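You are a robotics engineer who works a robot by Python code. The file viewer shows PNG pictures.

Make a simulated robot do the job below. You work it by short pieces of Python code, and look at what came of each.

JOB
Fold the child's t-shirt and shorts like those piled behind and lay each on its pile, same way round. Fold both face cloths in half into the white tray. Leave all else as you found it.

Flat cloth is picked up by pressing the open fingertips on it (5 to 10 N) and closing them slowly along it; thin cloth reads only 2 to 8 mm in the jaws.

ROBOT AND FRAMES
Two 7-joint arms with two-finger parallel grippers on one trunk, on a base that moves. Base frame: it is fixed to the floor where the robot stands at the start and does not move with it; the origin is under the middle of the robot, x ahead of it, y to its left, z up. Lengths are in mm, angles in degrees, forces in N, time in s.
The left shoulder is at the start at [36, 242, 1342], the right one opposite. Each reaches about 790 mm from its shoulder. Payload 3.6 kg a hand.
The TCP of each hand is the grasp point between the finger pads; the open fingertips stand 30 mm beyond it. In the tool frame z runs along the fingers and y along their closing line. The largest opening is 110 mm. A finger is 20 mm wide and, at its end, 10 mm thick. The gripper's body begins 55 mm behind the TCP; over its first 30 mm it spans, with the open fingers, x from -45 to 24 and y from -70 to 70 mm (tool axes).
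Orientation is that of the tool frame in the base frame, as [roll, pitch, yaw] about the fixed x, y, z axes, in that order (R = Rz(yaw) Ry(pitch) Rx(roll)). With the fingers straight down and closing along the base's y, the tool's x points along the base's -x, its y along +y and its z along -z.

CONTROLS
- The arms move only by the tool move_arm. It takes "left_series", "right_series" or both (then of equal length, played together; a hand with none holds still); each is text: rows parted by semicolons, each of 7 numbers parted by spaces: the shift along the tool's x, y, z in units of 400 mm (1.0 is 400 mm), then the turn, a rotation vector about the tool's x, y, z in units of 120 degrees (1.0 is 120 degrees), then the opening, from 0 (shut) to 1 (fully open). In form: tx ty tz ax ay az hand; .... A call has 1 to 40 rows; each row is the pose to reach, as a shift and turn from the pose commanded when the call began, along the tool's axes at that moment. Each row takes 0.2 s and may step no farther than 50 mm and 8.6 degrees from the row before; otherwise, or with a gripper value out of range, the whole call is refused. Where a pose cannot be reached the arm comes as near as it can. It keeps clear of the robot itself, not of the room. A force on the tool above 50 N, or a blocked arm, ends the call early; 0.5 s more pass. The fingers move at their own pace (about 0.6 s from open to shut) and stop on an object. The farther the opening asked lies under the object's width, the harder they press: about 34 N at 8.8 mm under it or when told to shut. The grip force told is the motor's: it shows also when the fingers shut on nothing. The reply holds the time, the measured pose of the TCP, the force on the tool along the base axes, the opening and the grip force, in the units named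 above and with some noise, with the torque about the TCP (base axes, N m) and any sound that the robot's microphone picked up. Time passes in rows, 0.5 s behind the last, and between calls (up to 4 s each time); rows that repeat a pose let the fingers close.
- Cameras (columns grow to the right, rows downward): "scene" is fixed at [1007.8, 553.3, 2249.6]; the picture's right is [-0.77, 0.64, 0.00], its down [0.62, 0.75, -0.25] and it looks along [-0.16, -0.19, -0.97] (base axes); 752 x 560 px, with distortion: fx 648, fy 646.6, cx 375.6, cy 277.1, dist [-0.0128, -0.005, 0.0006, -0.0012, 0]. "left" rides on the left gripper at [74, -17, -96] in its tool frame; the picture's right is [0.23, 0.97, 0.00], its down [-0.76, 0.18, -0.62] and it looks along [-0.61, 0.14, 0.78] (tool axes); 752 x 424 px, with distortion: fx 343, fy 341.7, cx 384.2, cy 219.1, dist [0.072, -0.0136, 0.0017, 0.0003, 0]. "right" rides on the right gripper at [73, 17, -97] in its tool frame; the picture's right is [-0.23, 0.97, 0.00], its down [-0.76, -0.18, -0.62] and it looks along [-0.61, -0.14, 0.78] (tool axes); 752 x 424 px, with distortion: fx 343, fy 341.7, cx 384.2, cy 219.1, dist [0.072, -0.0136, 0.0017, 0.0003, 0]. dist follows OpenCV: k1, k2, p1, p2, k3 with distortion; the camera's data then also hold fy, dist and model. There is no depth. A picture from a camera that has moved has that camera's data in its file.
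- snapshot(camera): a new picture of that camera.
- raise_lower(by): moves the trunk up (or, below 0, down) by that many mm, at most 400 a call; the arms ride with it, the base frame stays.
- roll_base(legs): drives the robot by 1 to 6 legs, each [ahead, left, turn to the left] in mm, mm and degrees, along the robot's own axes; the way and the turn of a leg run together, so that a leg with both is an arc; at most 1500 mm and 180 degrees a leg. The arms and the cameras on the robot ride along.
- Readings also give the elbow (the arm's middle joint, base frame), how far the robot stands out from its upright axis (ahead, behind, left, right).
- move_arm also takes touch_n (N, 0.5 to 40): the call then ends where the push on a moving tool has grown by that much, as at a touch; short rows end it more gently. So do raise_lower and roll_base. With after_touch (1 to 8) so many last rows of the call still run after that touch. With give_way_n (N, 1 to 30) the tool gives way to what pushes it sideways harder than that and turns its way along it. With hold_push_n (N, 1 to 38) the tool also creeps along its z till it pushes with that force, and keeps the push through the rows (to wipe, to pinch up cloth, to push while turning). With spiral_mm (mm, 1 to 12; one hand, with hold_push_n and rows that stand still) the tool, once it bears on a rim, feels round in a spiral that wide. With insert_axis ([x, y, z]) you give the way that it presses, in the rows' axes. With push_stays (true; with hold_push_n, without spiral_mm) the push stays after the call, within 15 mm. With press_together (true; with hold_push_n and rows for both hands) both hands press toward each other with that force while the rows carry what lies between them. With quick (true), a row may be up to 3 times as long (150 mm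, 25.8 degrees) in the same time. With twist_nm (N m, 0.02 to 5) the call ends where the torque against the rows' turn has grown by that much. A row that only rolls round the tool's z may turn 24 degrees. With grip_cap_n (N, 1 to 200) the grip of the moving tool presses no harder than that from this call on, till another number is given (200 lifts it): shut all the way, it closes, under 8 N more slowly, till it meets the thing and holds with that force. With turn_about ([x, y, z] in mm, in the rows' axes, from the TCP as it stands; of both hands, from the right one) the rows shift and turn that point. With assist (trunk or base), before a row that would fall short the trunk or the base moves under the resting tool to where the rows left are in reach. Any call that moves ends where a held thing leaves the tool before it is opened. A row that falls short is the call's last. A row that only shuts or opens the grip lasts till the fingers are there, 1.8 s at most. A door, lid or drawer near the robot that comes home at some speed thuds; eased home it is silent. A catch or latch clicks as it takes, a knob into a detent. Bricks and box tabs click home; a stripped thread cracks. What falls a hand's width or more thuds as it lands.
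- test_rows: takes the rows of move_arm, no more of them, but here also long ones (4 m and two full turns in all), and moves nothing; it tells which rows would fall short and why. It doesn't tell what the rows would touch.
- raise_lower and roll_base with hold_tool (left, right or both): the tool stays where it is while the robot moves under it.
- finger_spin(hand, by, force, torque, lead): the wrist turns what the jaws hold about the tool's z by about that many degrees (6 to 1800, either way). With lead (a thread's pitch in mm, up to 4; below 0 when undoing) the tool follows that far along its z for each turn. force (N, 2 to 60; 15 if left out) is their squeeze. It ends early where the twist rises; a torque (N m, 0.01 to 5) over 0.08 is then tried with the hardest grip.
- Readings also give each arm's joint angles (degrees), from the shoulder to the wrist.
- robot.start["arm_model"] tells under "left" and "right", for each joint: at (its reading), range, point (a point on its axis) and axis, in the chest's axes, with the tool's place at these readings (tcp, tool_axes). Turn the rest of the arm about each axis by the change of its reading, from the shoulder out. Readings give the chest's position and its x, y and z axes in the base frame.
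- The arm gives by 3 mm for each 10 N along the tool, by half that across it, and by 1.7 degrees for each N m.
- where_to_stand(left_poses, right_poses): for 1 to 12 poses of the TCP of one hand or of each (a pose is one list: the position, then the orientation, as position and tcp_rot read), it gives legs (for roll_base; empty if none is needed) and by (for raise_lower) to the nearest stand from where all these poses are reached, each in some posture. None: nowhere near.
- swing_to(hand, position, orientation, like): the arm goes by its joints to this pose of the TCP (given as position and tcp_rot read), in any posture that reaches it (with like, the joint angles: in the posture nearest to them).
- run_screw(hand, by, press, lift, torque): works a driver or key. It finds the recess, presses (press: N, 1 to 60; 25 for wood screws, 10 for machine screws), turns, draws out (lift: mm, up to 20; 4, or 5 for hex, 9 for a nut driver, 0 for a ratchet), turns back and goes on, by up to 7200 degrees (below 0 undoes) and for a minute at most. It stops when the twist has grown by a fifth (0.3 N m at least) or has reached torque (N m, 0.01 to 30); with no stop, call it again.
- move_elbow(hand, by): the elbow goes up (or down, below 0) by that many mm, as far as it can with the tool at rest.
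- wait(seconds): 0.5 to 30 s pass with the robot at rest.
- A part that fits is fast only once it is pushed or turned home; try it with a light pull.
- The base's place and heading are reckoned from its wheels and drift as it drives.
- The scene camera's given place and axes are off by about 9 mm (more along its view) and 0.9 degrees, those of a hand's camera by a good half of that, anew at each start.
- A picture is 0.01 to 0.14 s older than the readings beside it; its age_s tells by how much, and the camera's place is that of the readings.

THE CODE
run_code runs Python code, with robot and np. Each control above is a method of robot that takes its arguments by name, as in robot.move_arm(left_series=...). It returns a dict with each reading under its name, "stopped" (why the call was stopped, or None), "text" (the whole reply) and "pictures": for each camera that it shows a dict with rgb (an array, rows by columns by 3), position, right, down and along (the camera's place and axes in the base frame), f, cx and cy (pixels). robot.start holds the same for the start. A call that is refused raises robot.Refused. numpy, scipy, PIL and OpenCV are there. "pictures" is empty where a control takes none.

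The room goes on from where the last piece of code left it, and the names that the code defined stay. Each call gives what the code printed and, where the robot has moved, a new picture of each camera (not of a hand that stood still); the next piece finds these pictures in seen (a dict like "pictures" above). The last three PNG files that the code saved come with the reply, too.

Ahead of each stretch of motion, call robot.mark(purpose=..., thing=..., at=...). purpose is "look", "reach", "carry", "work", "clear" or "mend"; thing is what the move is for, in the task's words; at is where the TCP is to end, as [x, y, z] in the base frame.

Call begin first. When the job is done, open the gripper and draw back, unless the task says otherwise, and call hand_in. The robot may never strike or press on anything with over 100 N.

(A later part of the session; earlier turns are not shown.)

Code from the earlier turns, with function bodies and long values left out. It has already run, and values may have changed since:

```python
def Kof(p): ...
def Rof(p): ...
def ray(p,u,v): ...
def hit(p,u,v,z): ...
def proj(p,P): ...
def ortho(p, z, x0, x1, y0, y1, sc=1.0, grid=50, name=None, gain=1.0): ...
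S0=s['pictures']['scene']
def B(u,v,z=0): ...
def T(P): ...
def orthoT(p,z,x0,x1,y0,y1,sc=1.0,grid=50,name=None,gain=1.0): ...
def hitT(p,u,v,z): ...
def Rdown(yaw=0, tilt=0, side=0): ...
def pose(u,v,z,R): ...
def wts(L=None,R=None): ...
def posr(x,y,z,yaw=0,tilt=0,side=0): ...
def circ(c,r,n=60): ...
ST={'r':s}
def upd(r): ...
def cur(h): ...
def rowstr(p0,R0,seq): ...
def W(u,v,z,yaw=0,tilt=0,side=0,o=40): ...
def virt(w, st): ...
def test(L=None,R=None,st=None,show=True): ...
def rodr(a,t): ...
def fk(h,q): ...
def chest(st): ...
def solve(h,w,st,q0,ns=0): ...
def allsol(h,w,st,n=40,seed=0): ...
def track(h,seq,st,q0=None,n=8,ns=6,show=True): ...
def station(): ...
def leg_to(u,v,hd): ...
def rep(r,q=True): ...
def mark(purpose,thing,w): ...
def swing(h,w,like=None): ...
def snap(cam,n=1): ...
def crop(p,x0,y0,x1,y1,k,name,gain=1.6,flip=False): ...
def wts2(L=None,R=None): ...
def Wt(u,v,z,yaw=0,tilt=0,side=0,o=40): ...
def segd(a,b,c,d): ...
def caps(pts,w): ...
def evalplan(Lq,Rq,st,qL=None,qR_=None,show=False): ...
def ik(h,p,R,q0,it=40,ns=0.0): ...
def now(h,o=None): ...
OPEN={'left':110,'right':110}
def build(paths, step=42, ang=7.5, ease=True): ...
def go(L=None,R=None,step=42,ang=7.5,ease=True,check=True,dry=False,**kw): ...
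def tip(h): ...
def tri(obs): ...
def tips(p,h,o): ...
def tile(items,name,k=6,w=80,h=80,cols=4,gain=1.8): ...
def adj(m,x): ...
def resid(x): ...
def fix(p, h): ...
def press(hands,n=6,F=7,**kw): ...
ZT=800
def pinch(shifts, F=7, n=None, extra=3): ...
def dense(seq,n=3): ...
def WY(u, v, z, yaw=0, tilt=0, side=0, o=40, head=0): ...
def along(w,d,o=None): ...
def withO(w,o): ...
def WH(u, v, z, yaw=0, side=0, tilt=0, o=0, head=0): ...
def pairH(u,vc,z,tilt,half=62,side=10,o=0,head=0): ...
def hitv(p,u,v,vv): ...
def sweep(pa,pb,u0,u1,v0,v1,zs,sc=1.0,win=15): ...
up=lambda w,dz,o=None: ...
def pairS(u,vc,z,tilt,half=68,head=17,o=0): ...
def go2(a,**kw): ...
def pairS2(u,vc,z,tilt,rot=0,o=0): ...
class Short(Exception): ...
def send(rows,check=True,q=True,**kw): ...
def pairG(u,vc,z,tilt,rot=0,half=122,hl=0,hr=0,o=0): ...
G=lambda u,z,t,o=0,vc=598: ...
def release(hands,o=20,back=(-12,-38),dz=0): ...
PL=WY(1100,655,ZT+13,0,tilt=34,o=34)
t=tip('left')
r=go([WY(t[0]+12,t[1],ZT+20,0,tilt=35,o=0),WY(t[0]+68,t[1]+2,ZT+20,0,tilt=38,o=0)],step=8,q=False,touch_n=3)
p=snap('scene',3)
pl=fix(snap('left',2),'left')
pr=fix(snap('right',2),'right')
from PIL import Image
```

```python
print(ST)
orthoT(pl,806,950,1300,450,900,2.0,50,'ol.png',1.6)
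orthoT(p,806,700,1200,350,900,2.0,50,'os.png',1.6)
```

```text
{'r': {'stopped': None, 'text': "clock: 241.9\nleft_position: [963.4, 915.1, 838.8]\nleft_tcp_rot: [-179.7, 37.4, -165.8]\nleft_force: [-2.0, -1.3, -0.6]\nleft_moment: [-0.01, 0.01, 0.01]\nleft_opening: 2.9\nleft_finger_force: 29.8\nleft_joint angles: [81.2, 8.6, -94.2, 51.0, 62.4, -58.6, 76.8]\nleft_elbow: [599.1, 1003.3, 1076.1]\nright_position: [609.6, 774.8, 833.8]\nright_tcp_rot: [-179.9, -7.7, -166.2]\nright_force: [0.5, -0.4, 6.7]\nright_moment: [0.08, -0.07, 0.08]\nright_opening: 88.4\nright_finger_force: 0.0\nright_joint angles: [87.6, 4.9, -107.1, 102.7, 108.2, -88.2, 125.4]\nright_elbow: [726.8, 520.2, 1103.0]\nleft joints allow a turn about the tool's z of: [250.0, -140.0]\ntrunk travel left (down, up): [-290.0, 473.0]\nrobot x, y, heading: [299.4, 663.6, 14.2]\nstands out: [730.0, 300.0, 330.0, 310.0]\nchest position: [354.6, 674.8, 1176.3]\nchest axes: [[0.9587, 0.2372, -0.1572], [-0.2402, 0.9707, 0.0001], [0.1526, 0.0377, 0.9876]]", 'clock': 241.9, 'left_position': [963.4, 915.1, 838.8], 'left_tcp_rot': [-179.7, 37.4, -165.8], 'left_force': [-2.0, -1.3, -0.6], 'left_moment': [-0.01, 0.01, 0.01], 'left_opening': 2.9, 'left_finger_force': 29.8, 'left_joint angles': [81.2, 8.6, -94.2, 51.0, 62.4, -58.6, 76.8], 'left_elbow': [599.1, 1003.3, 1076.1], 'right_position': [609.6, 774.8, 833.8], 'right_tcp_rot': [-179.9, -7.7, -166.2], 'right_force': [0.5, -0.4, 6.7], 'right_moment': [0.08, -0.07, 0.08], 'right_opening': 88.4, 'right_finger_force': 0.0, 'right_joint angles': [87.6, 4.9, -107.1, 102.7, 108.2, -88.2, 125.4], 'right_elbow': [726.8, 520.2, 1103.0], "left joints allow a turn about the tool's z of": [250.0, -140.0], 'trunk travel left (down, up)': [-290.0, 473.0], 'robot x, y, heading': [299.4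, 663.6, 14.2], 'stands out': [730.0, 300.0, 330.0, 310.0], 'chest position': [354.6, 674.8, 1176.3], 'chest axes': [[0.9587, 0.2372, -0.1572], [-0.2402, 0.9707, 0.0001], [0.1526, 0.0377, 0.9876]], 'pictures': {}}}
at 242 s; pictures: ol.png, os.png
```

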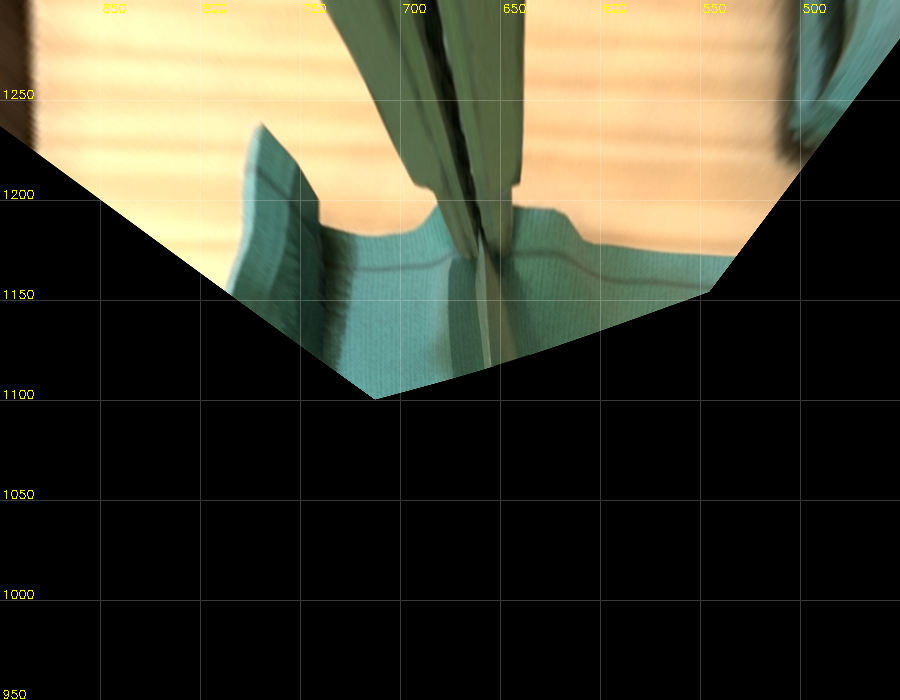

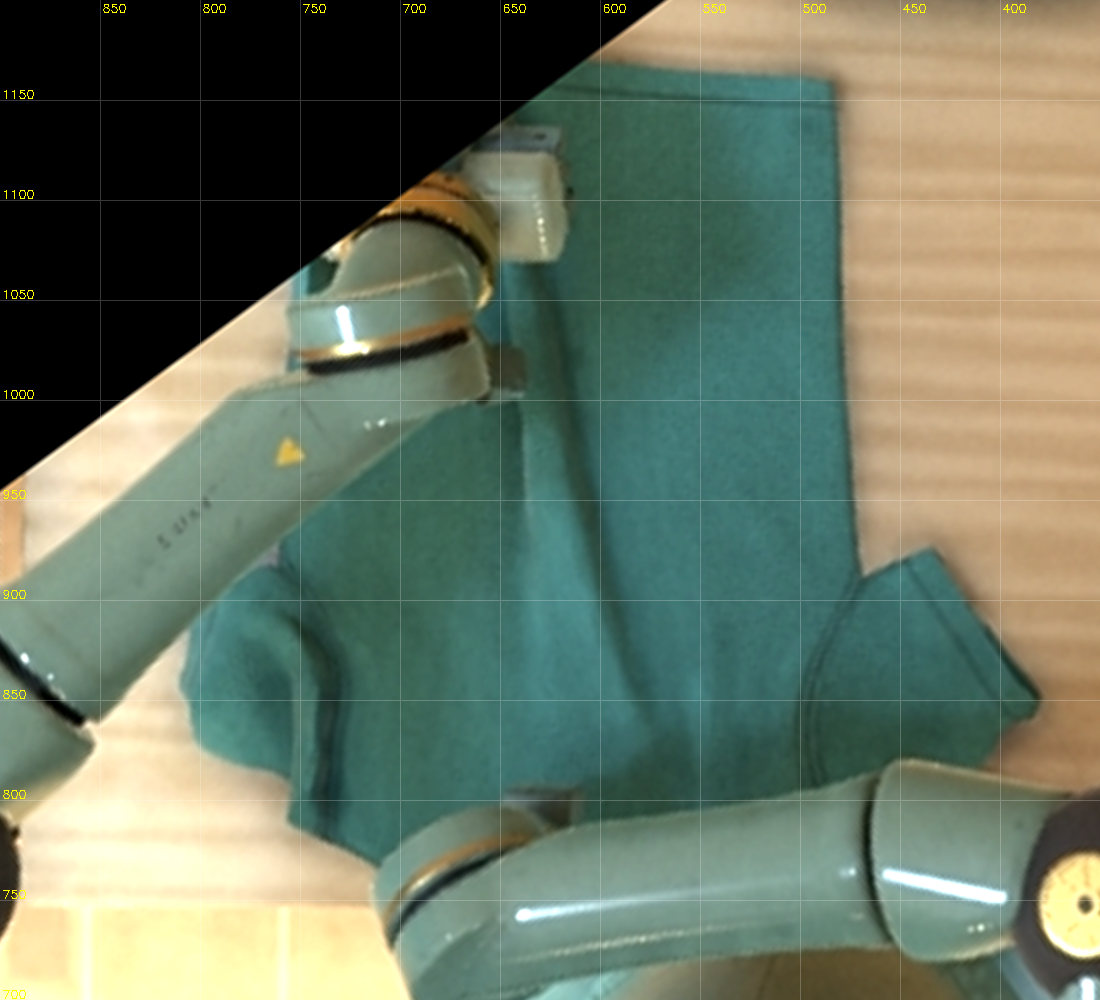

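```python
w=now('left',0)
L=[up(w,-4,6),up(w,-6,20),up(w,-6,34),up(w,-5,46)]
hov=Wt(905,790,960,0,12,0,34)
mid=Wt(1120,680,880,0,34,0,40)
print(evalplan([mid,hov],[now('right')]*2,station(),show=True))
mark('clear','t-shirt',hov)
r=send({'left':L},q=False)
r=go([along(now('left',46),-30),mid,hov],None)
pl=fix(snap('left',2),'left'); p=snap('scene',3)
Image.fromarray(np.clip(pl['rgb']*1.4,0,255).astype(np.uint8)).rotate(180).resize((1504,848)).save('hc.png')
orthoT(pl,806,700,1250,500,950,2.0,50,'ol.png',1.6)
orthoT(p,806,700,1200,350,900,2.0,50,'os.png',1.6)
```

```text
left [1103.  680.  905.] q [ 79.  16. -88.  63.  71. -72.  77.] err 0/0 elbow [ 784.  872. 1104.] wrist [ 997.  680. 1062.]
left [899. 790. 989.] q [  90.   50.  -87.  114.  111. -105.   97.] err 0/0 elbow [ 706. 1036. 1167.] wrist [ 859.  790. 1175.]
right [778. 606. 834.] q [  79.    6. -104.   96.  110.  -91.  118.] err 0/0 elbow [ 790.  327. 1097.] wrist [ 803.  606. 1022.]
right [778. 606. 834.] q [  77.    7. -101.   96.  109.  -94.  119.] err 0/0 elbow [ 788.  324. 1086.] wrist [ 803.  606. 1022.]
(0, 90, 94, 29)
stopped: None | t 243.4 | station [4.5010e+02 5.7220e+02 3.0000e-01 1.1763e+03]
  left [1155.7  657.   834.7] zax [ 0.61 -0.   -0.79] F [0.5, -0.4, 1.5] open 45.6 grip 0.0 
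  right [777.8 605.7 833.7] zax [-0.14 -0.   -0.99] F [0.0, -0.9, 7.0] open 88.4 grip 0.0 
  >> left joints allow a turn about the tool's z of [250.0, -140.0]
rows 9
stopped: None | t 245.7 | station [4.5010e+02 5.7220e+02 3.0000e-01 1.1761e+03]
  left [899.3 790.6 989. ] zax [ 0.21 -0.   -0.98] F [-0.1, 0.5, -0.7] open 35.4 grip 0.1 q [ 104.   55.  -95.  124.  111. -100.  101.] elbow [ 729. 1049. 1188.]
  right [777.9 605.7 833.7] zax [-0.14 -0.   -0.99] F [-0.5, -0.3, 7.0] open 88.4 grip 0.0 q [  88.    5. -107.  103.  108.  -88.  126.] elbow [ 831.  329. 1103.]
  >> left joints allow a turn about the tool's z of [300.0, -70.0]
at 246 s; pictures: scene, left, hc.png, ol.png, os.png
```

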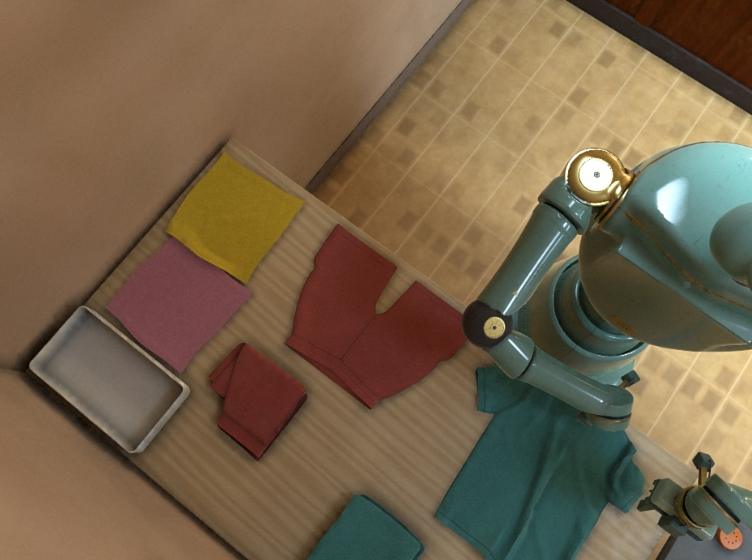

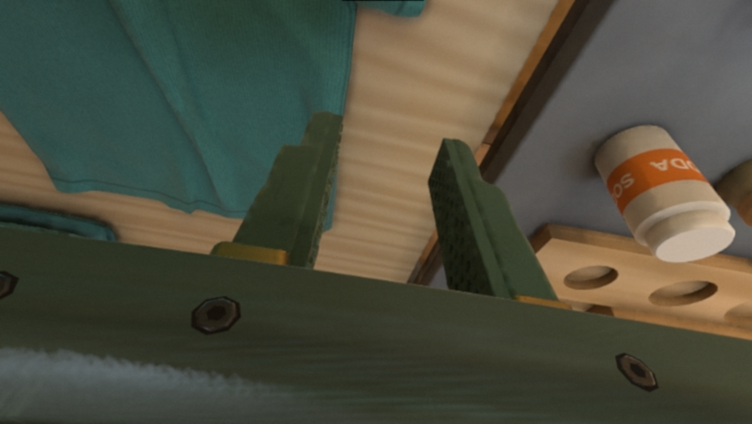

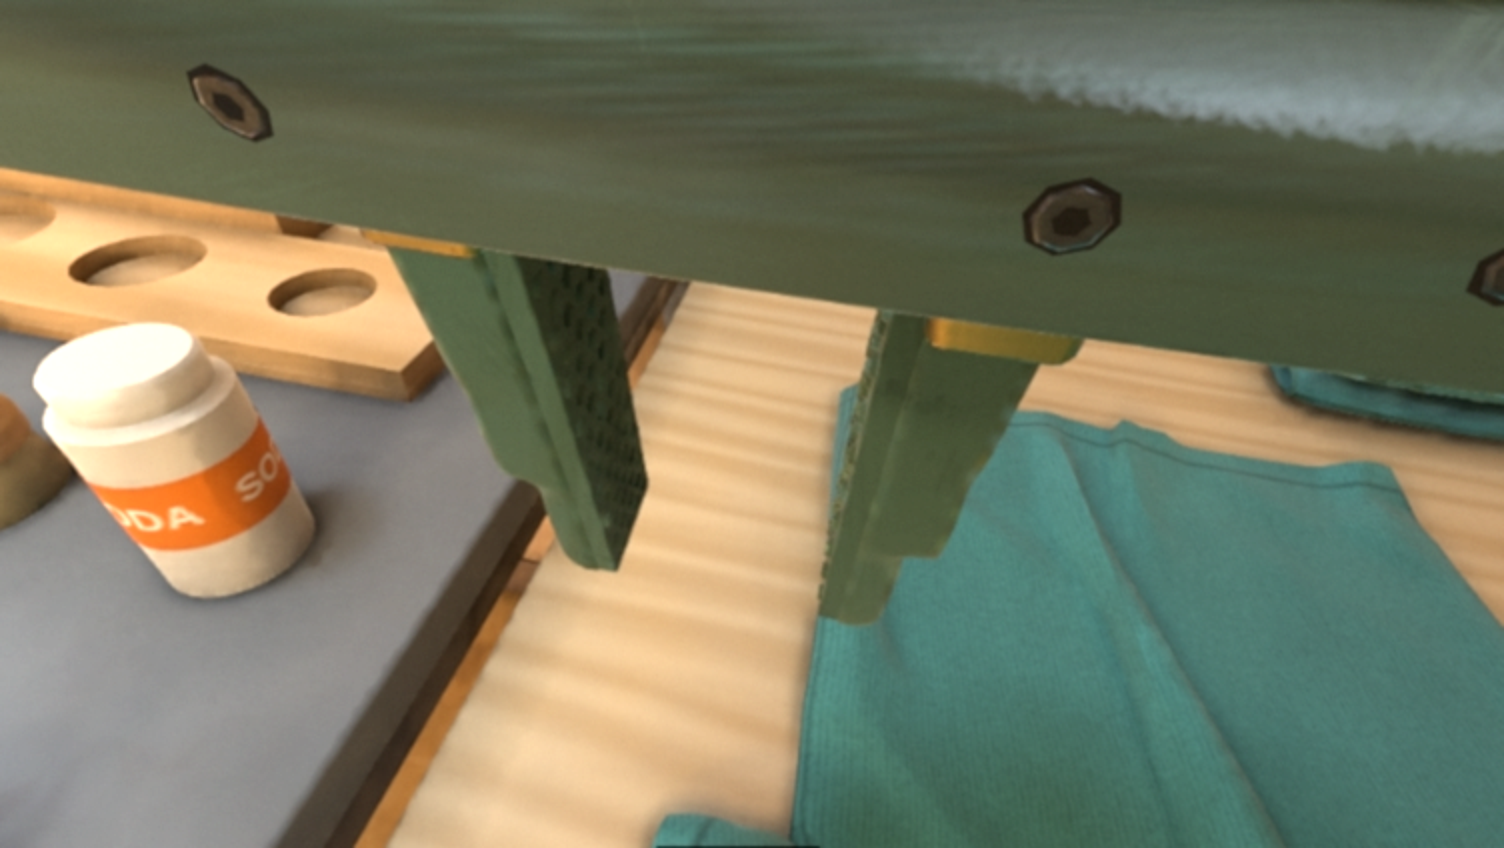

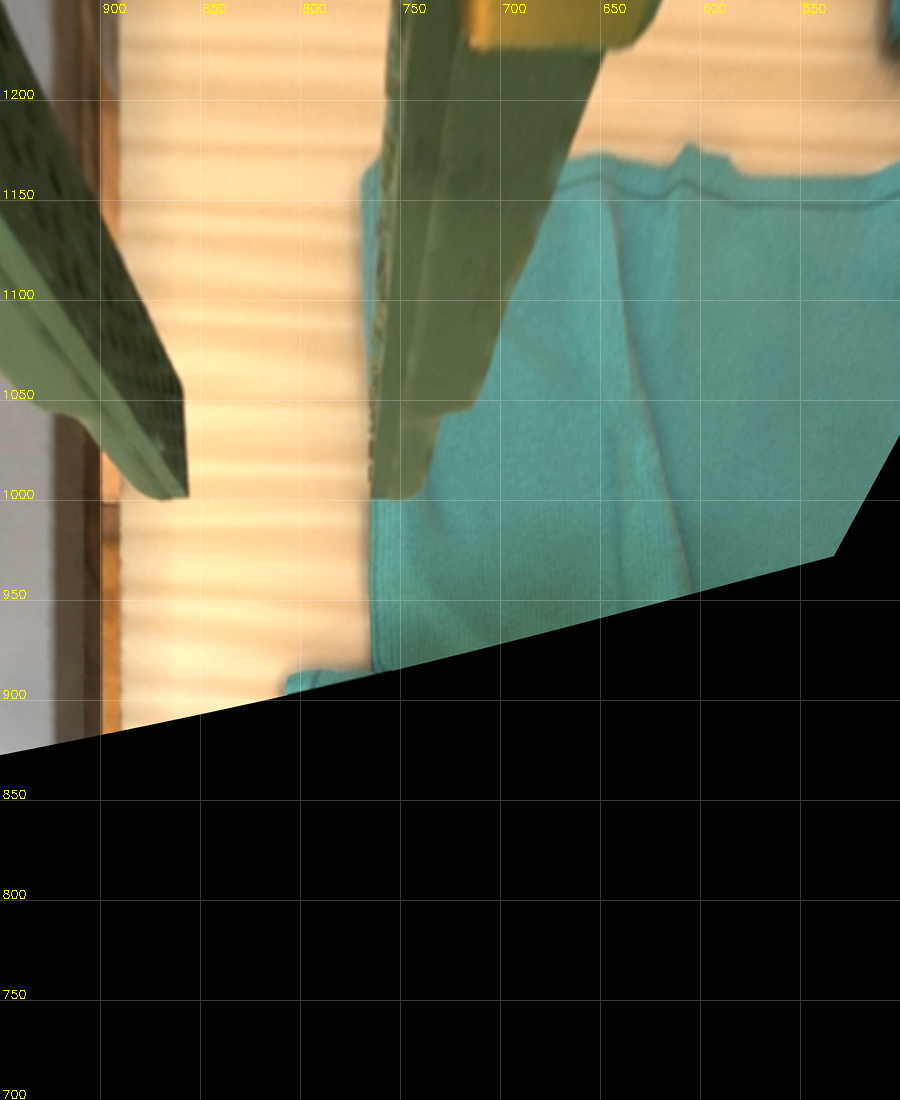

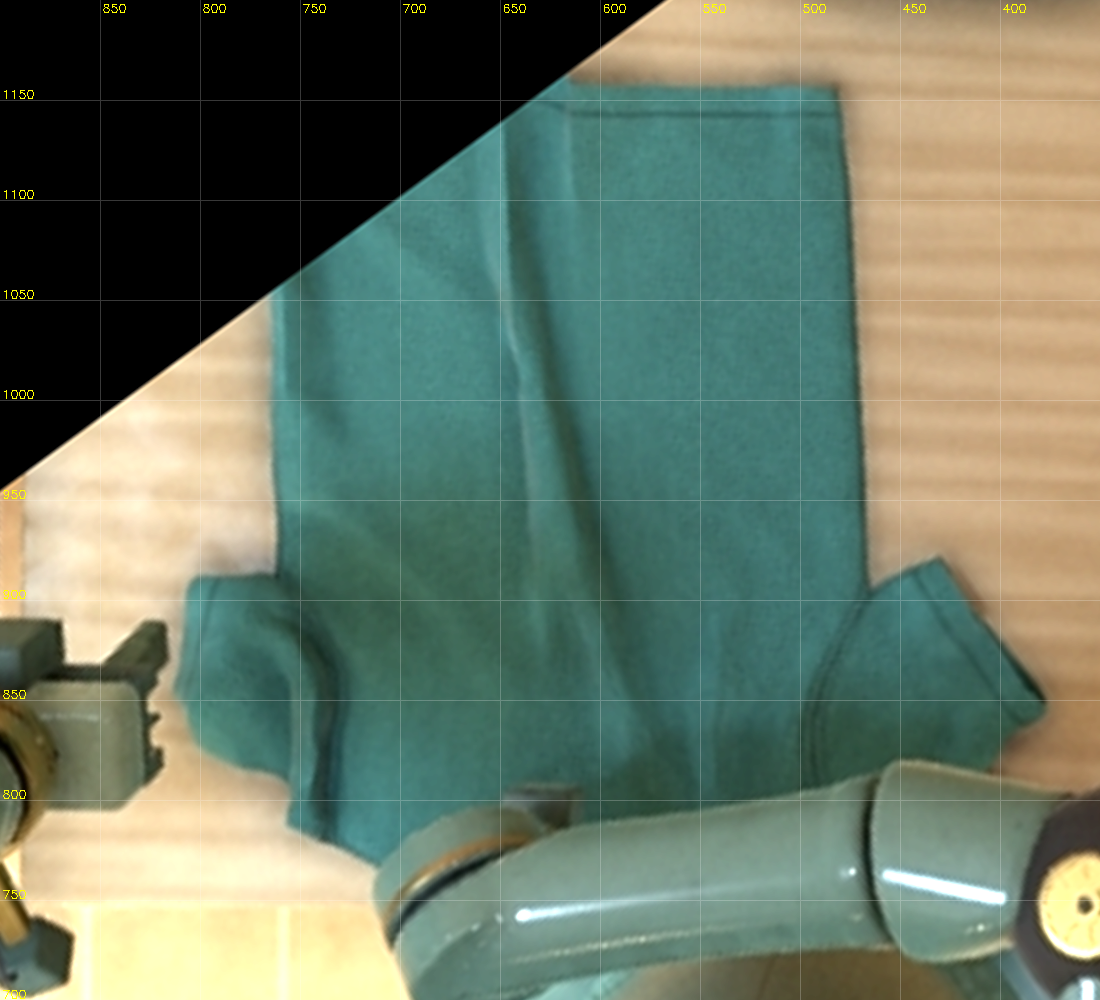

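```python
def foldA(tl=25,tn=0,s=-15):
    Lq=[Wt(1143,460,806,0,tl,0,0),Wt(1143,500,850,0,tl,s/3,0),Wt(1143,545,855,0,tl,s*2/3,0),Wt(1143,590,815,0,tl,s,0)]
    Rq=[Wt(865,380,803,0,tn,0,0),Wt(865,470,885,0,tn,s/3,0),Wt(865,575,885,0,tn,s*2/3,0),Wt(865,665,815,0,tn,s,0)]
    return Lq,Rq
for st in [(500,610,0,1176),(540,610,0,1176),(580,610,0,1176),(540,560,0,1176),(560,610,-10,1176),(560,660,-15,1176),(560,610,0,1226),(560,700,-25,1176)]:
    for tl in (15,28):
        Lq,Rq=foldA(tl)
        Lq=[Wt(870,790,803,0,0,0,0),Wt(1000,650,900,0,tl/2,0,0)]+Lq; Rq=[Wt(865,410,803,0,0,0,0),Rq[0]]+Rq
        print(st,tl,evalplan(Lq,Rq,st))
```

```text
(500, 610, 0, 1176) 15 (76, -34, 115, 3)
(500, 610, 0, 1176) 28 (58, -30, 115, 3)
(540, 610, 0, 1176) 15 (56, 6, 75, 3)
(540, 610, 0, 1176) 28 (41, -1, 75, 3)
(580, 610, 0, 1176) 15 (38, 38, 35, 3)
(580, 610, 0, 1176) 28 (27, 22, 35, 3)
(540, 560, 0, 1176) 15 (28, 0, 78, 3)
(540, 560, 0, 1176) 28 (6, -9, 78, 3)
(560, 610, -10, 1176) 15 (6, 52, 55, 3)
(560, 610, -10, 1176) 28 (0, 33, 55, 4)
(560, 660, -15, 1176) 15 (16, 70, 58, 3)
(560, 660, -15, 1176) 28 (0, 47, 58, 5)
(560, 610, 0, 1226) 15 (56, 16, 55, 3)
(560, 610, 0, 1226) 28 (42, 2, 55, 3)
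(560, 700, -25, 1176) 15 (10, 92, 55, 3)
(560, 700, -25, 1176) 28 (0, 66, 55, 3)
at 246 s; pictures: none, as the robot has not moved
```

```python
res=[]
for u0 in (540,570,600):
  for v0 in (570,610,650):
    for hd in (-12,-20,-28):
      for cz in (1176,1120):
        st=(u0,v0,hd,cz)
        Lq,Rq=foldA(25,0,-12)
        Lq=[Wt(870,790,803,0,0,0,0),Wt(870,835,808,0,0,0,0),Wt(1000,650,900,0,12,0,0)]+Lq; Rq=[Wt(865,410,803,0,0,0,0),Rq[0],Rq[0]]+Rq
        e=evalplan(Lq,Rq,st); res.append((st,e))
for st,e in sorted(res,key=lambda a:(a[1][0]>2,-min(a[1][1],a[1][2],a[1][3]*4)))[:14]: print(st,e)
```

```text
(540, 610, -12, 1176) (0, 33, 76, 4)
(540, 610, -12, 1120) (0, 43, 76, 4)
(540, 650, -20, 1176) (0, 53, 79, 4)
(570, 610, -12, 1176) (0, 49, 46, 4)
(570, 650, -12, 1176) (2, 52, 49, 3)
(540, 570, -12, 1176) (28, 36, 76, 3)
(540, 570, -12, 1120) (25, 43, 76, 3)
(540, 570, -20, 1176) (67, 67, 76, 3)
(540, 570, -20, 1120) (60, 65, 76, 3)
(540, 570, -28, 1176) (98, 79, 63, 3)
(540, 570, -28, 1120) (89, 79, 76, 3)
(540, 610, -20, 1176) (30, 58, 76, 3)
(540, 610, -20, 1120) (25, 61, 76, 3)
(540, 610, -28, 1176) (64, 78, 76, 3)
at 246 s; pictures: none, as the robot has not moved
```

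```python
SA=(555,640,-15,1176.2)
hL=Wt(868,788,875,0,0,0,36); hR=Wt(862,412,875,0,0,0,30)
Lq,Rq=foldA(25,0,-12)
test([hL,Wt(870,790,803,0,0,0,0),Wt(870,835,808,0,0,0,0),Wt(1000,650,900,0,12,0,0)]+Lq,[hR,Wt(865,410,803,0,0,0,0),Rq[0],Rq[0]]+Rq,SA)
print(T(virt(hL,SA)[0]),T(virt(hR,SA)[0]),leg_to(*SA[:3]))
```

```text
left hand would fall short: row 1, 2, 3, 4 (row 1: joint 4 at its end (1 is at the shoulder); short by 67.0 mm and 6.0 degrees; another posture of the arm reaches the last pose; with assist the robot looks for a place from which the rows are in reach)
[712.9981758  797.56592102 904.9       ] [806.42709808 433.30909338 904.9       ] [95.6, 80.9, -15.3]
at 246 s; pictures: scene
```

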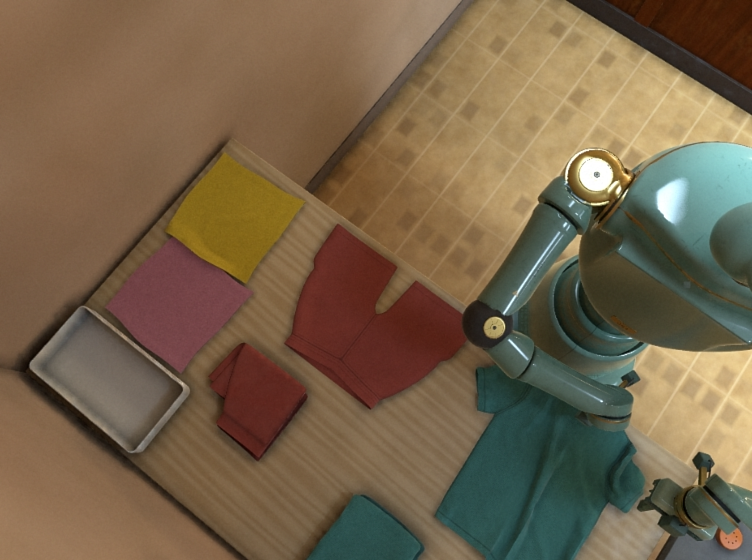

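```python
hL=Wt(868,788,870,0,0,0,36); hR=Wt(862,412,870,0,0,0,30)
test([hL,Wt(870,790,803,0,0,0,0),Wt(870,840,808,0,0,0,0)],[hR,Wt(865,410,803,0,0,0,0),Wt(865,380,806,0,0,0,0)])
mark('reach','t-shirt',hR)
r=go([Wt(890,790,930,0,8,0,36),Wt(876,789,895,0,3,0,36),hL],[Wt(775,603,840,0,-8,0,80),Wt(820,510,885,0,-4,0,50),hR])
pl=fix(snap('left',2),'left'); pr=fix(snap('right',2),'right'); p=snap('scene',3)
Image.fromarray(np.clip(np.vstack([np.rot90(pl['rgb'],2),np.rot90(pr['rgb'],2)])*1.4,0,255).astype(np.uint8)).resize((1128,1272)).save('hc.png')
a=orthoT(pl,806,780,980,680,900,3.0,25,'ol.png',1.6)
b=orthoT(pr,804,780,980,320,540,3.0,25,'or.png',1.6)
Image.fromarray(np.hstack([np.array(Image.open('ol.png')),np.array(Image.open('or.png'))])).save('olr.png')
orthoT(p,806,700,1200,350,900,2.0,50,'os.png',1.6)
Image.fromarray(np.clip(np.vstack([np.rot90(pl['rgb'],2),np.rot90(pr['rgb'],2)])*1.4,0,255).astype(np.uint8)).resize((1128,1272)).save('hc.png')
```

```text
every row is in reach
rows 8
stopped: None | t 247.7 | station [4.5010e+02 5.7220e+02 3.0000e-01 1.1775e+03]
  left [868.2 788.6 899.9] zax [-0.  0. -1.] F [0.5, 0.0, -0.4] open 35.4 grip 0.0 q [  94.   52. -100.  119.  109.  -95.   98.] elbow [ 738. 1040. 1149.]
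  right [862.1 411.8 897.8] zax [-0.01  0.   -1.  ] F [-0.4, 0.4, 0.3] open 30.4 grip 0.1 q [  96.   41. -104.  118.  109.  -92.  106.] elbow [ 777.  143. 1156.]
  >> left joints allow a turn about the tool's z of [280.0, -80.0]
  >> right joints allow a turn about the tool's z of [70.0, -290.0]
at 248 s; pictures: scene, right, left, olr.png, os.png, hc.png
```

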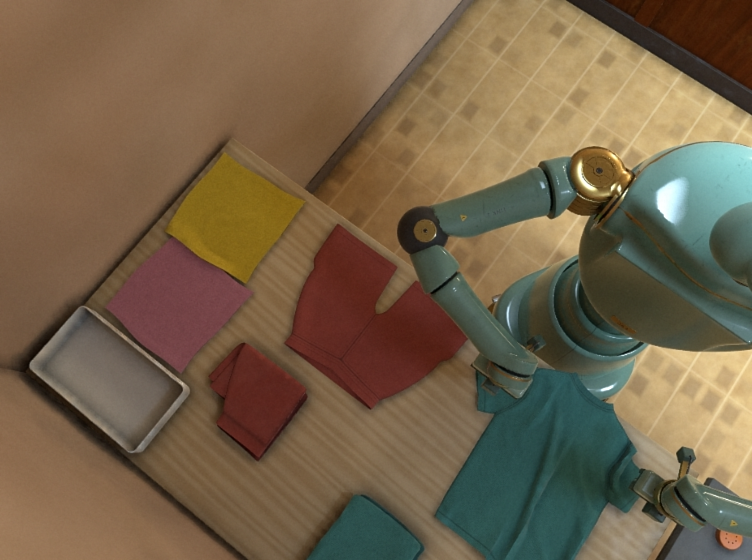

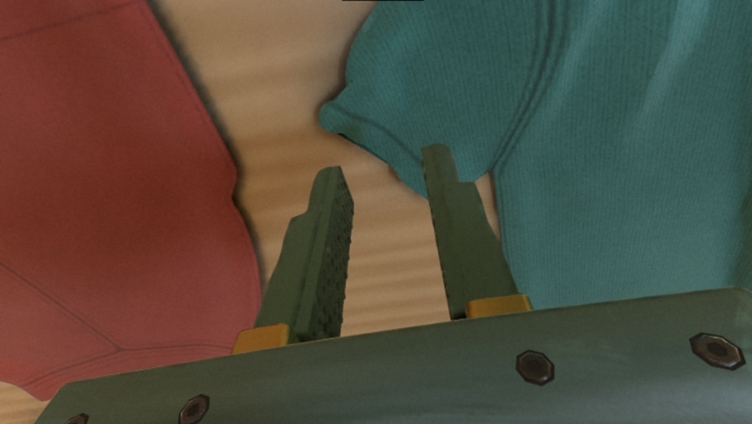

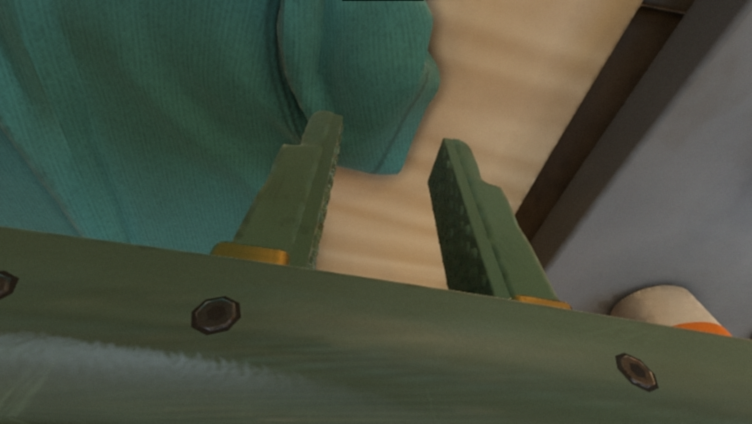

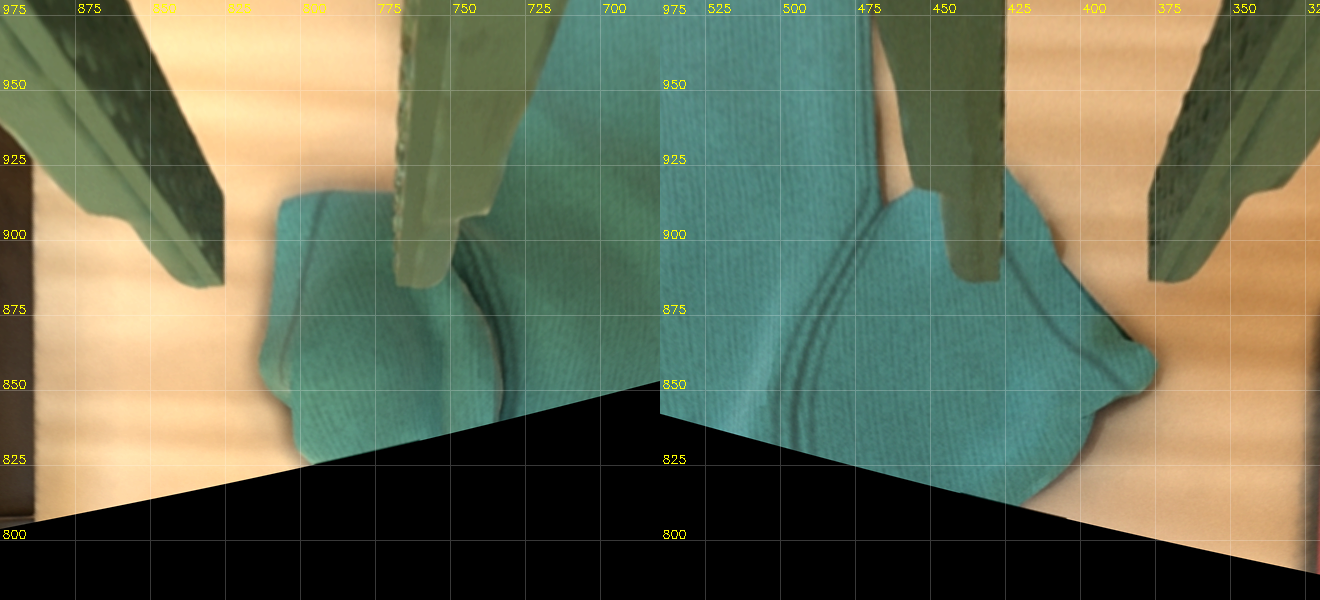

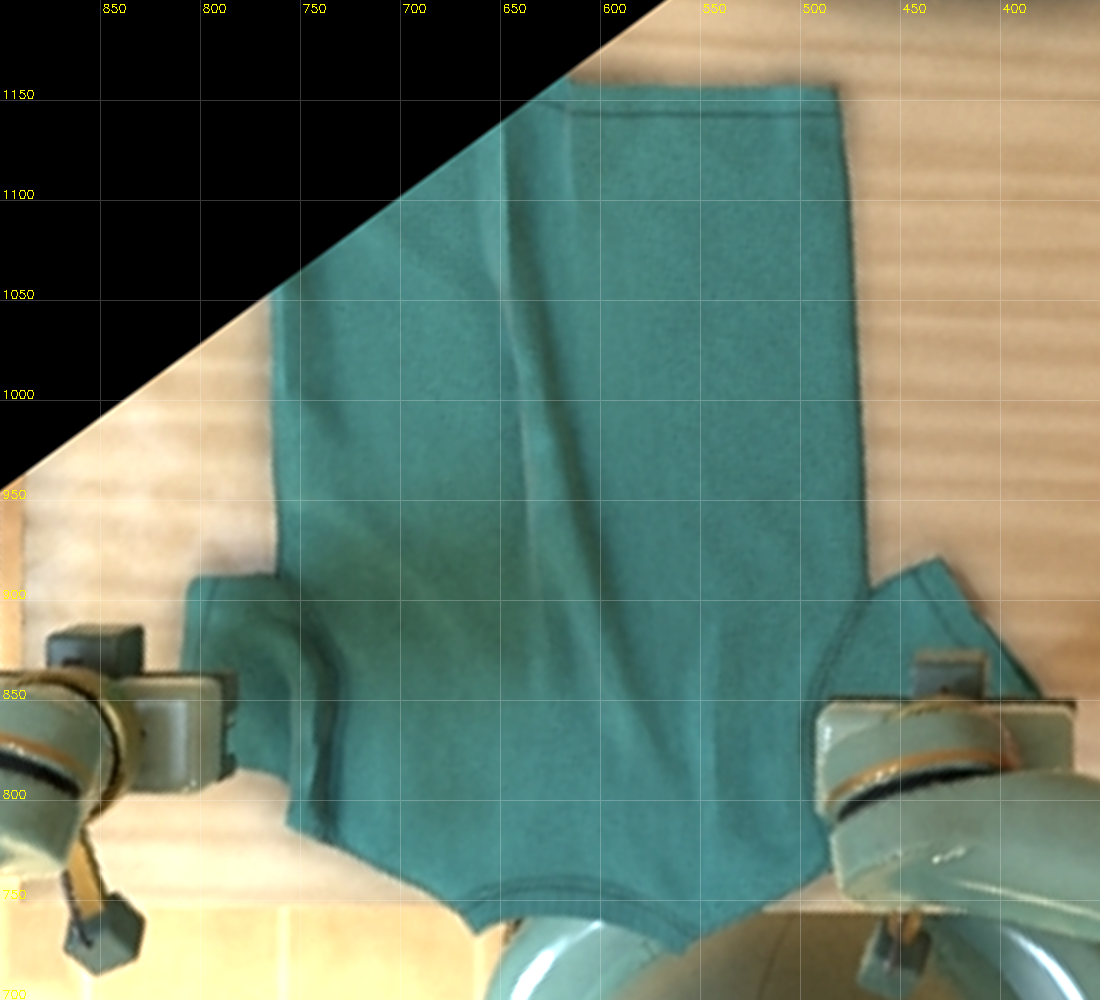

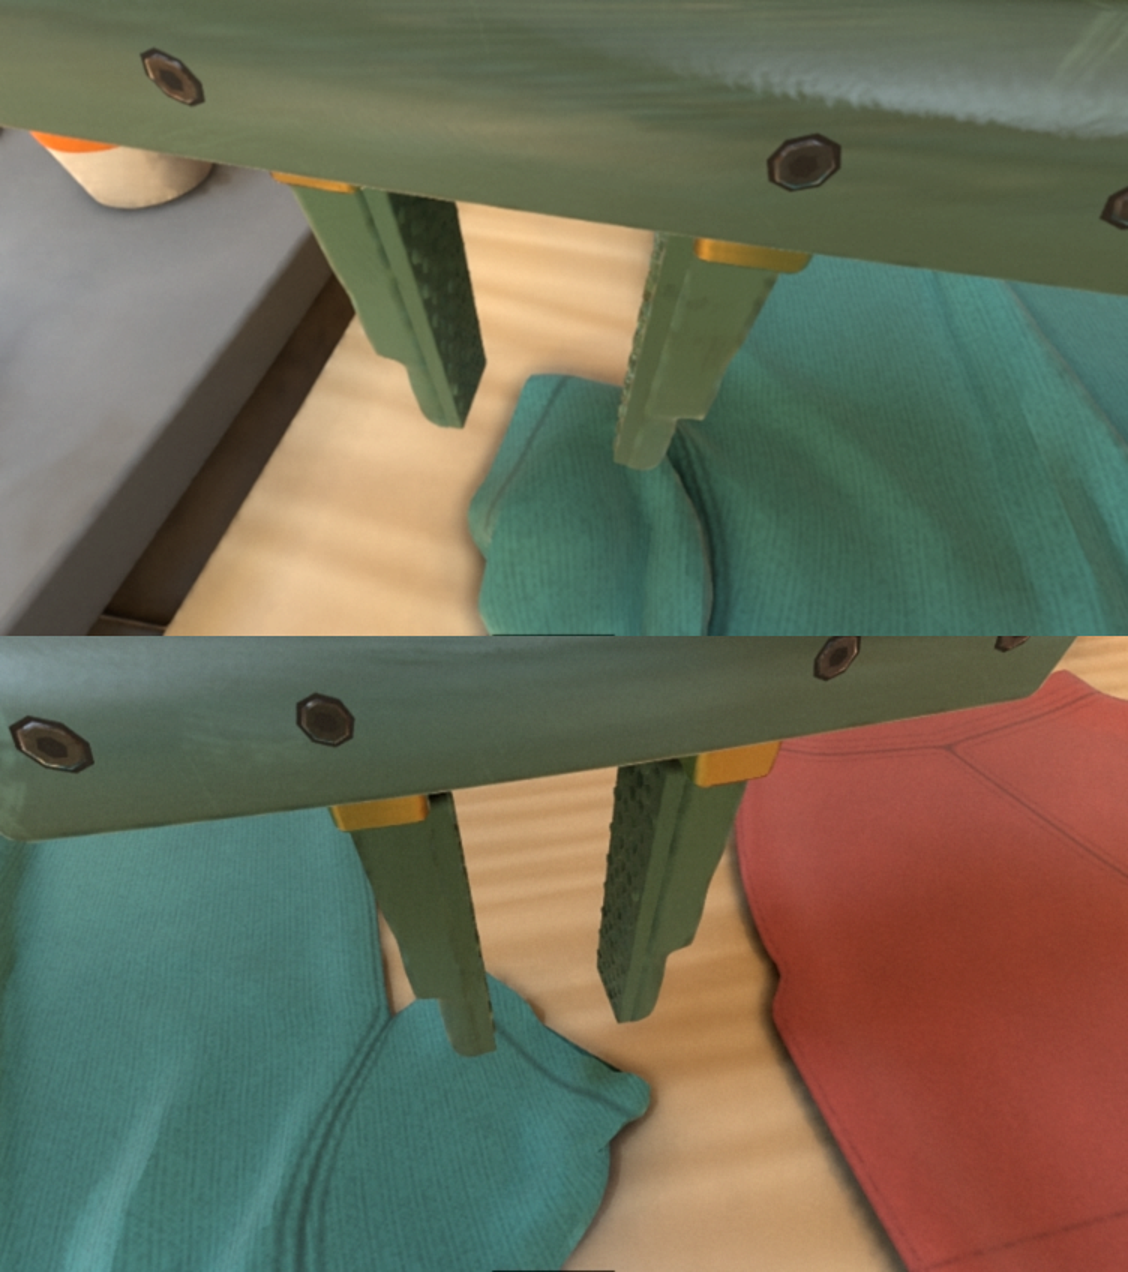

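```python
gL=Wt(868,795,806,0,0,0,30); gR=Wt(857,410,805,0,0,0,30)
mark('reach','t-shirt',gR)
r=go([up(gL,25),gL],[up(gR,25),gR],q=False)
r=press(['left','right'],n=3,F=6)
r=pinch({'left':(0,0,0),'right':(0,0,0)},F=6,n=6,extra=1)
print(tip('left'),tip('right'))
```

```text
rows 2
stopped: None | t 249.1 | station [4.5010e+02 5.7220e+02 3.0000e-01 1.1775e+03]
  left [868.2 794.4 836.6] zax [-0.  0. -1.] F [0.2, 0.0, -0.3] open 30.3 grip 0.1 
  right [857.  409.2 835.3] zax [ 0.01  0.   -1.  ] F [-0.2, -0.3, 0.3] open 30.4 grip 0.1 
  >> left joints allow a turn about the tool's z of [260.0, -80.0]
  >> right joints allow a turn about the tool's z of [70.0, -280.0]
stopped: None | t 249.9 | station [4.5000e+02 5.7220e+02 3.0000e-01 1.1775e+03]
  left [868.  794.2 833. ] zax [ 0.  0. -1.] F [-0.4, 0.2, 5.0] open 30.3 grip 0.1 
  right [856.9 409.8 833. ] zax [ 0.01  0.   -1.  ] F [-0.5, -0.9, 6.1] open 30.4 grip 0.1 
  >> left joints allow a turn about the tool's z of [260.0, -80.0]
  >> right joints allow a turn about the tool's z of [70.0, -270.0]
stopped: None | t 256.8 | station [4.5010e+02 5.7220e+02 3.0000e-01 1.1774e+03]
  left [868.  793.7 832.9] zax [ 0.   -0.01 -1.  ] F [0.8, -0.7, 5.9] open 5.7 grip 3.9 
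  right [857.3 410.  833. ] zax [ 0.01  0.   -1.  ] F [-0.3, -0.2, 5.9] open 2.0 grip 33.7 
  >> left joints allow a turn about the tool's z of [260.0, -80.0]
  >> right joints allow a turn about the tool's z of [70.0, -270.0]
[868.09767922 793.51715432 802.90091384] [857.44547606 409.96064261 803.00041123]
at 257 s; pictures: scene, right, left
```

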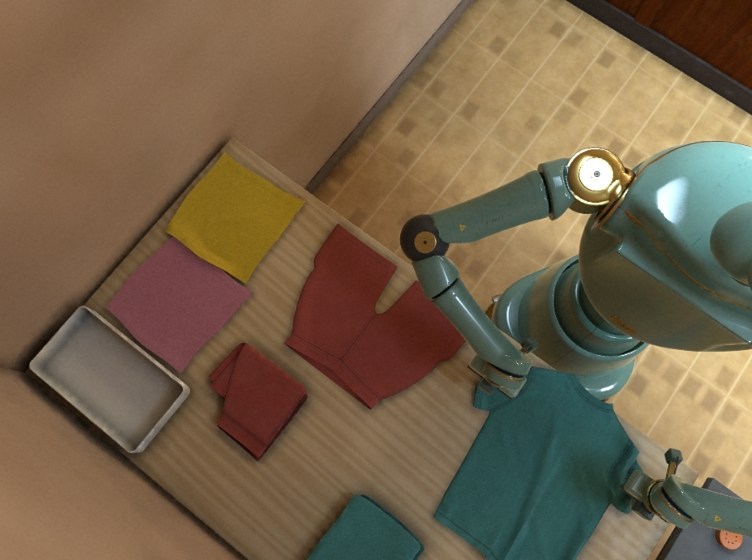

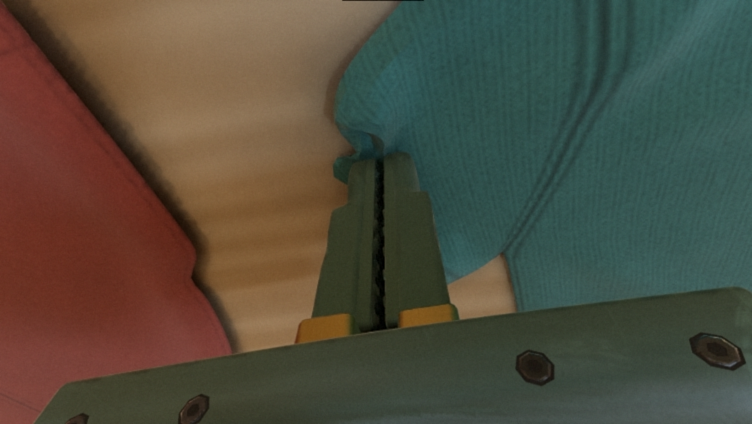

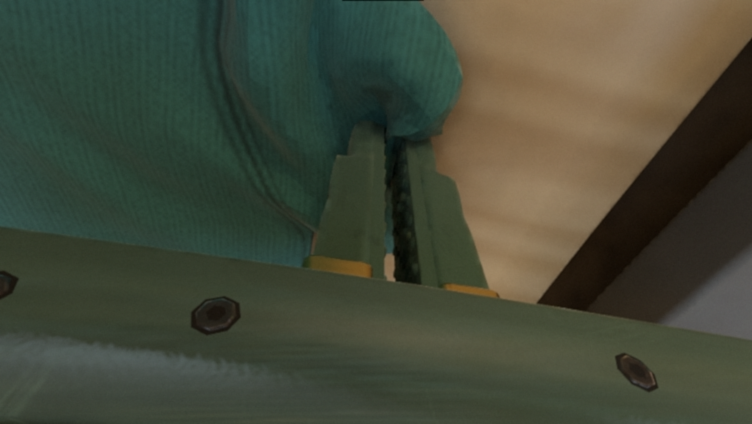

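```python
mark('work','t-shirt',Wt(868,822,815))
rows={'left':[Wt(868,797,812,0,0,0,0)]+[Wt(868,797+5*i,815,0,0,0,0) for i in range(1,8)],
      'right':[Wt(857,408,812,0,0,0,0)]+[Wt(857,408-2.5*i,815,0,0,0,0) for i in range(1,8)]}
r=send(rows,q=False,touch_n=3)
p=snap('scene',3)
orthoT(p,806,700,1200,350,900,2.0,50,'os.png',1.6)
```

```text
stopped: None | t 259.1 | station [4.5010e+02 5.7220e+02 3.0000e-01 1.1772e+03]
  left [867.6 832.2 842.2] zax [-0.    0.01 -1.  ] F [0.7, -2.1, -0.7] open 3.6 grip 34.1 
  right [856.8 391.1 843.2] zax [ 0.01  0.   -1.  ] F [-0.6, 1.6, 0.4] open 2.0 grip 34.2 
  >> left joints allow a turn about the tool's z of [260.0, -80.0]
  >> right joints allow a turn about the tool's z of [70.0, -270.0]
at 259 s; pictures: scene, right, left, os.png
```

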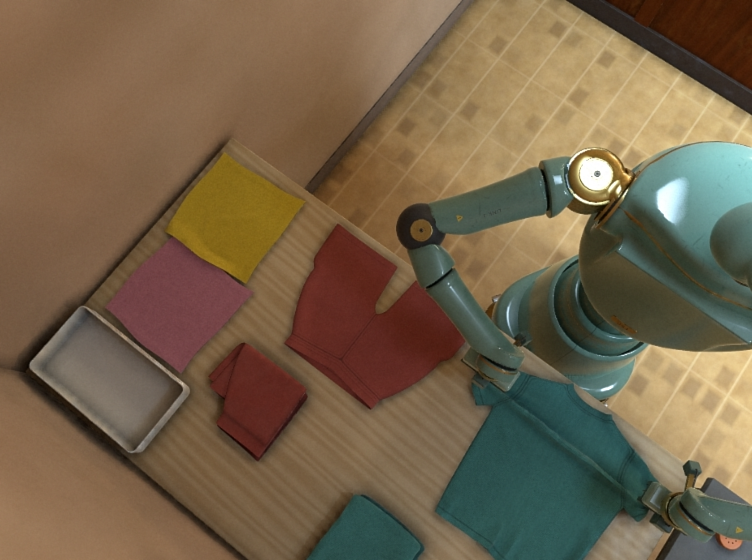

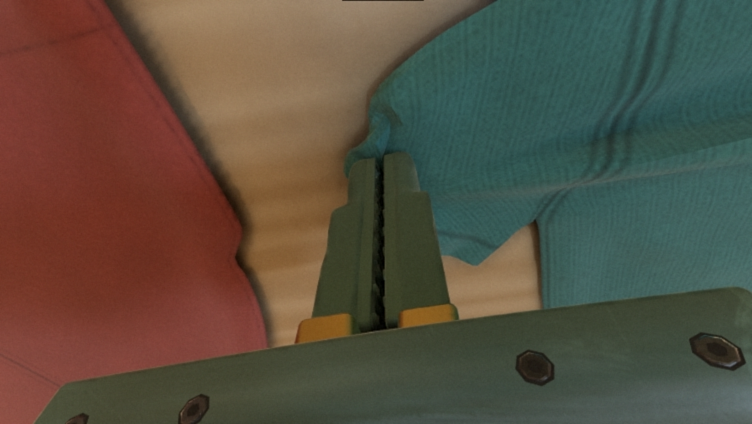

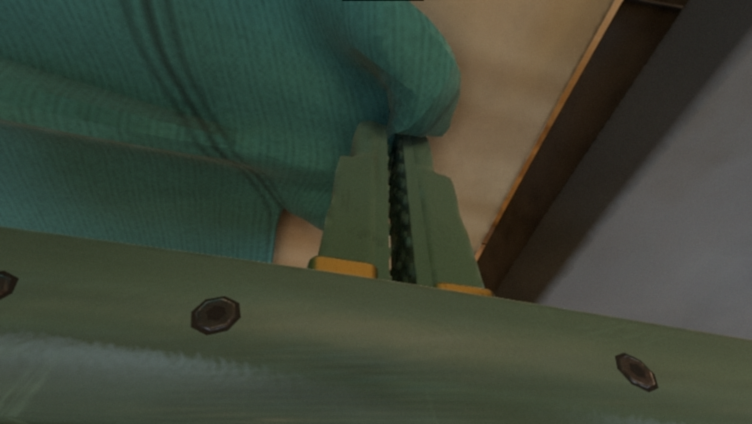

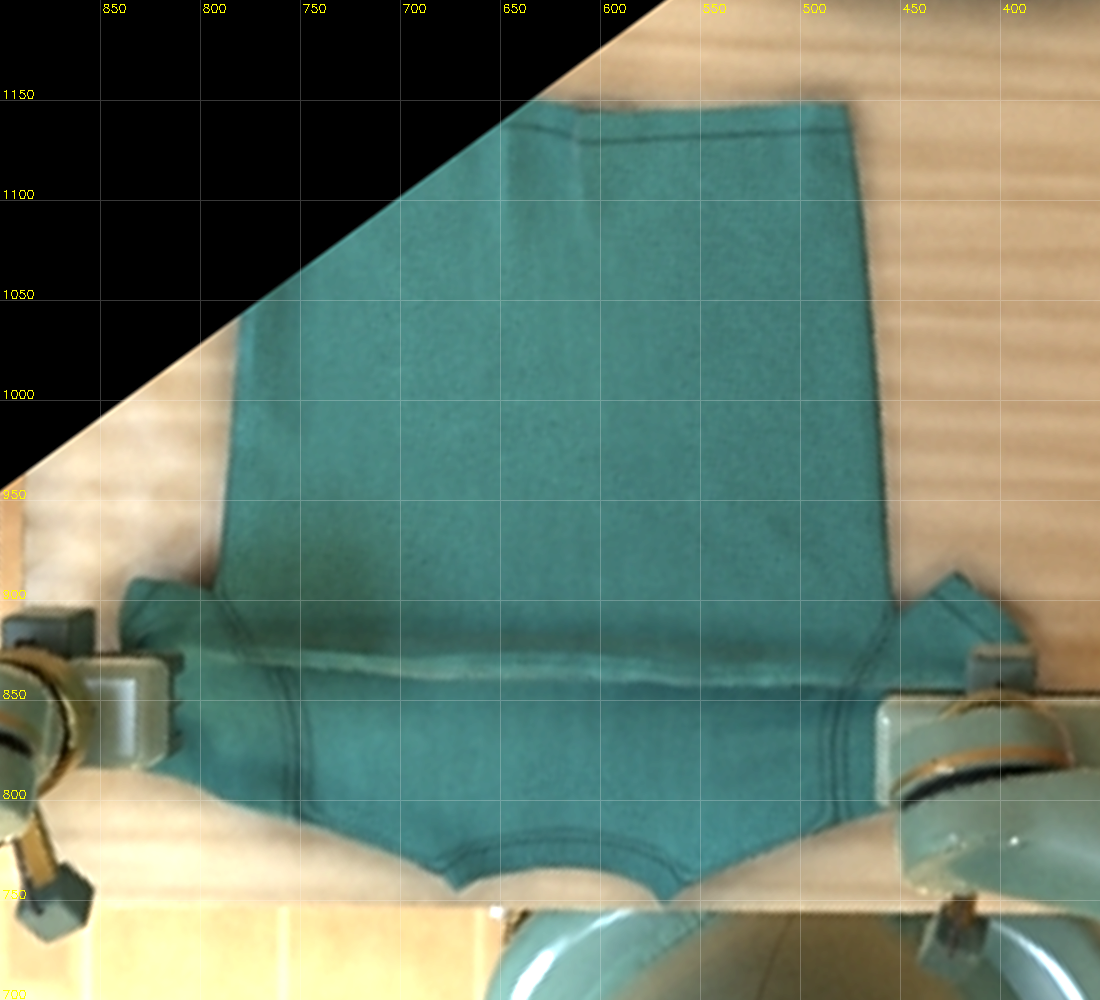

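```python
mark('work','t-shirt',Wt(846,823,807))
rows={'left':[Wt(866,826,809,0,0,0,0),Wt(859,823,807,0,0,0,0),Wt(850,823,807,0,0,0,0),Wt(844,823,807,0,0,0,0)],
      'right':[Wt(855,396,809,0,0,0,0),Wt(848,398,807,0,0,0,0),Wt(841,398,807,0,0,0,0),Wt(836,398,807,0,0,0,0)]}
r=send(rows,q=False)
p=snap('scene',3)
orthoT(p,806,700,1200,350,900,2.0,50,'os.png',1.6)
```

```text
stopped: None | t 260.2 | station [4.5010e+02 5.7220e+02 3.0000e-01 1.1772e+03]
  left [844.4 823.  837.1] zax [-0. -0. -1.] F [0.6, -0.6, -0.5] open 3.6 grip 33.9 
  right [836.1 397.2 837.1] zax [-0. -0. -1.] F [-0.2, 0.6, 0.6] open 2.0 grip 34.2 
  >> left joints allow a turn about the tool's z of [260.0, -80.0]
  >> right joints allow a turn about the tool's z of [60.0, -280.0]
at 260 s; pictures: scene, right, left, os.png
```

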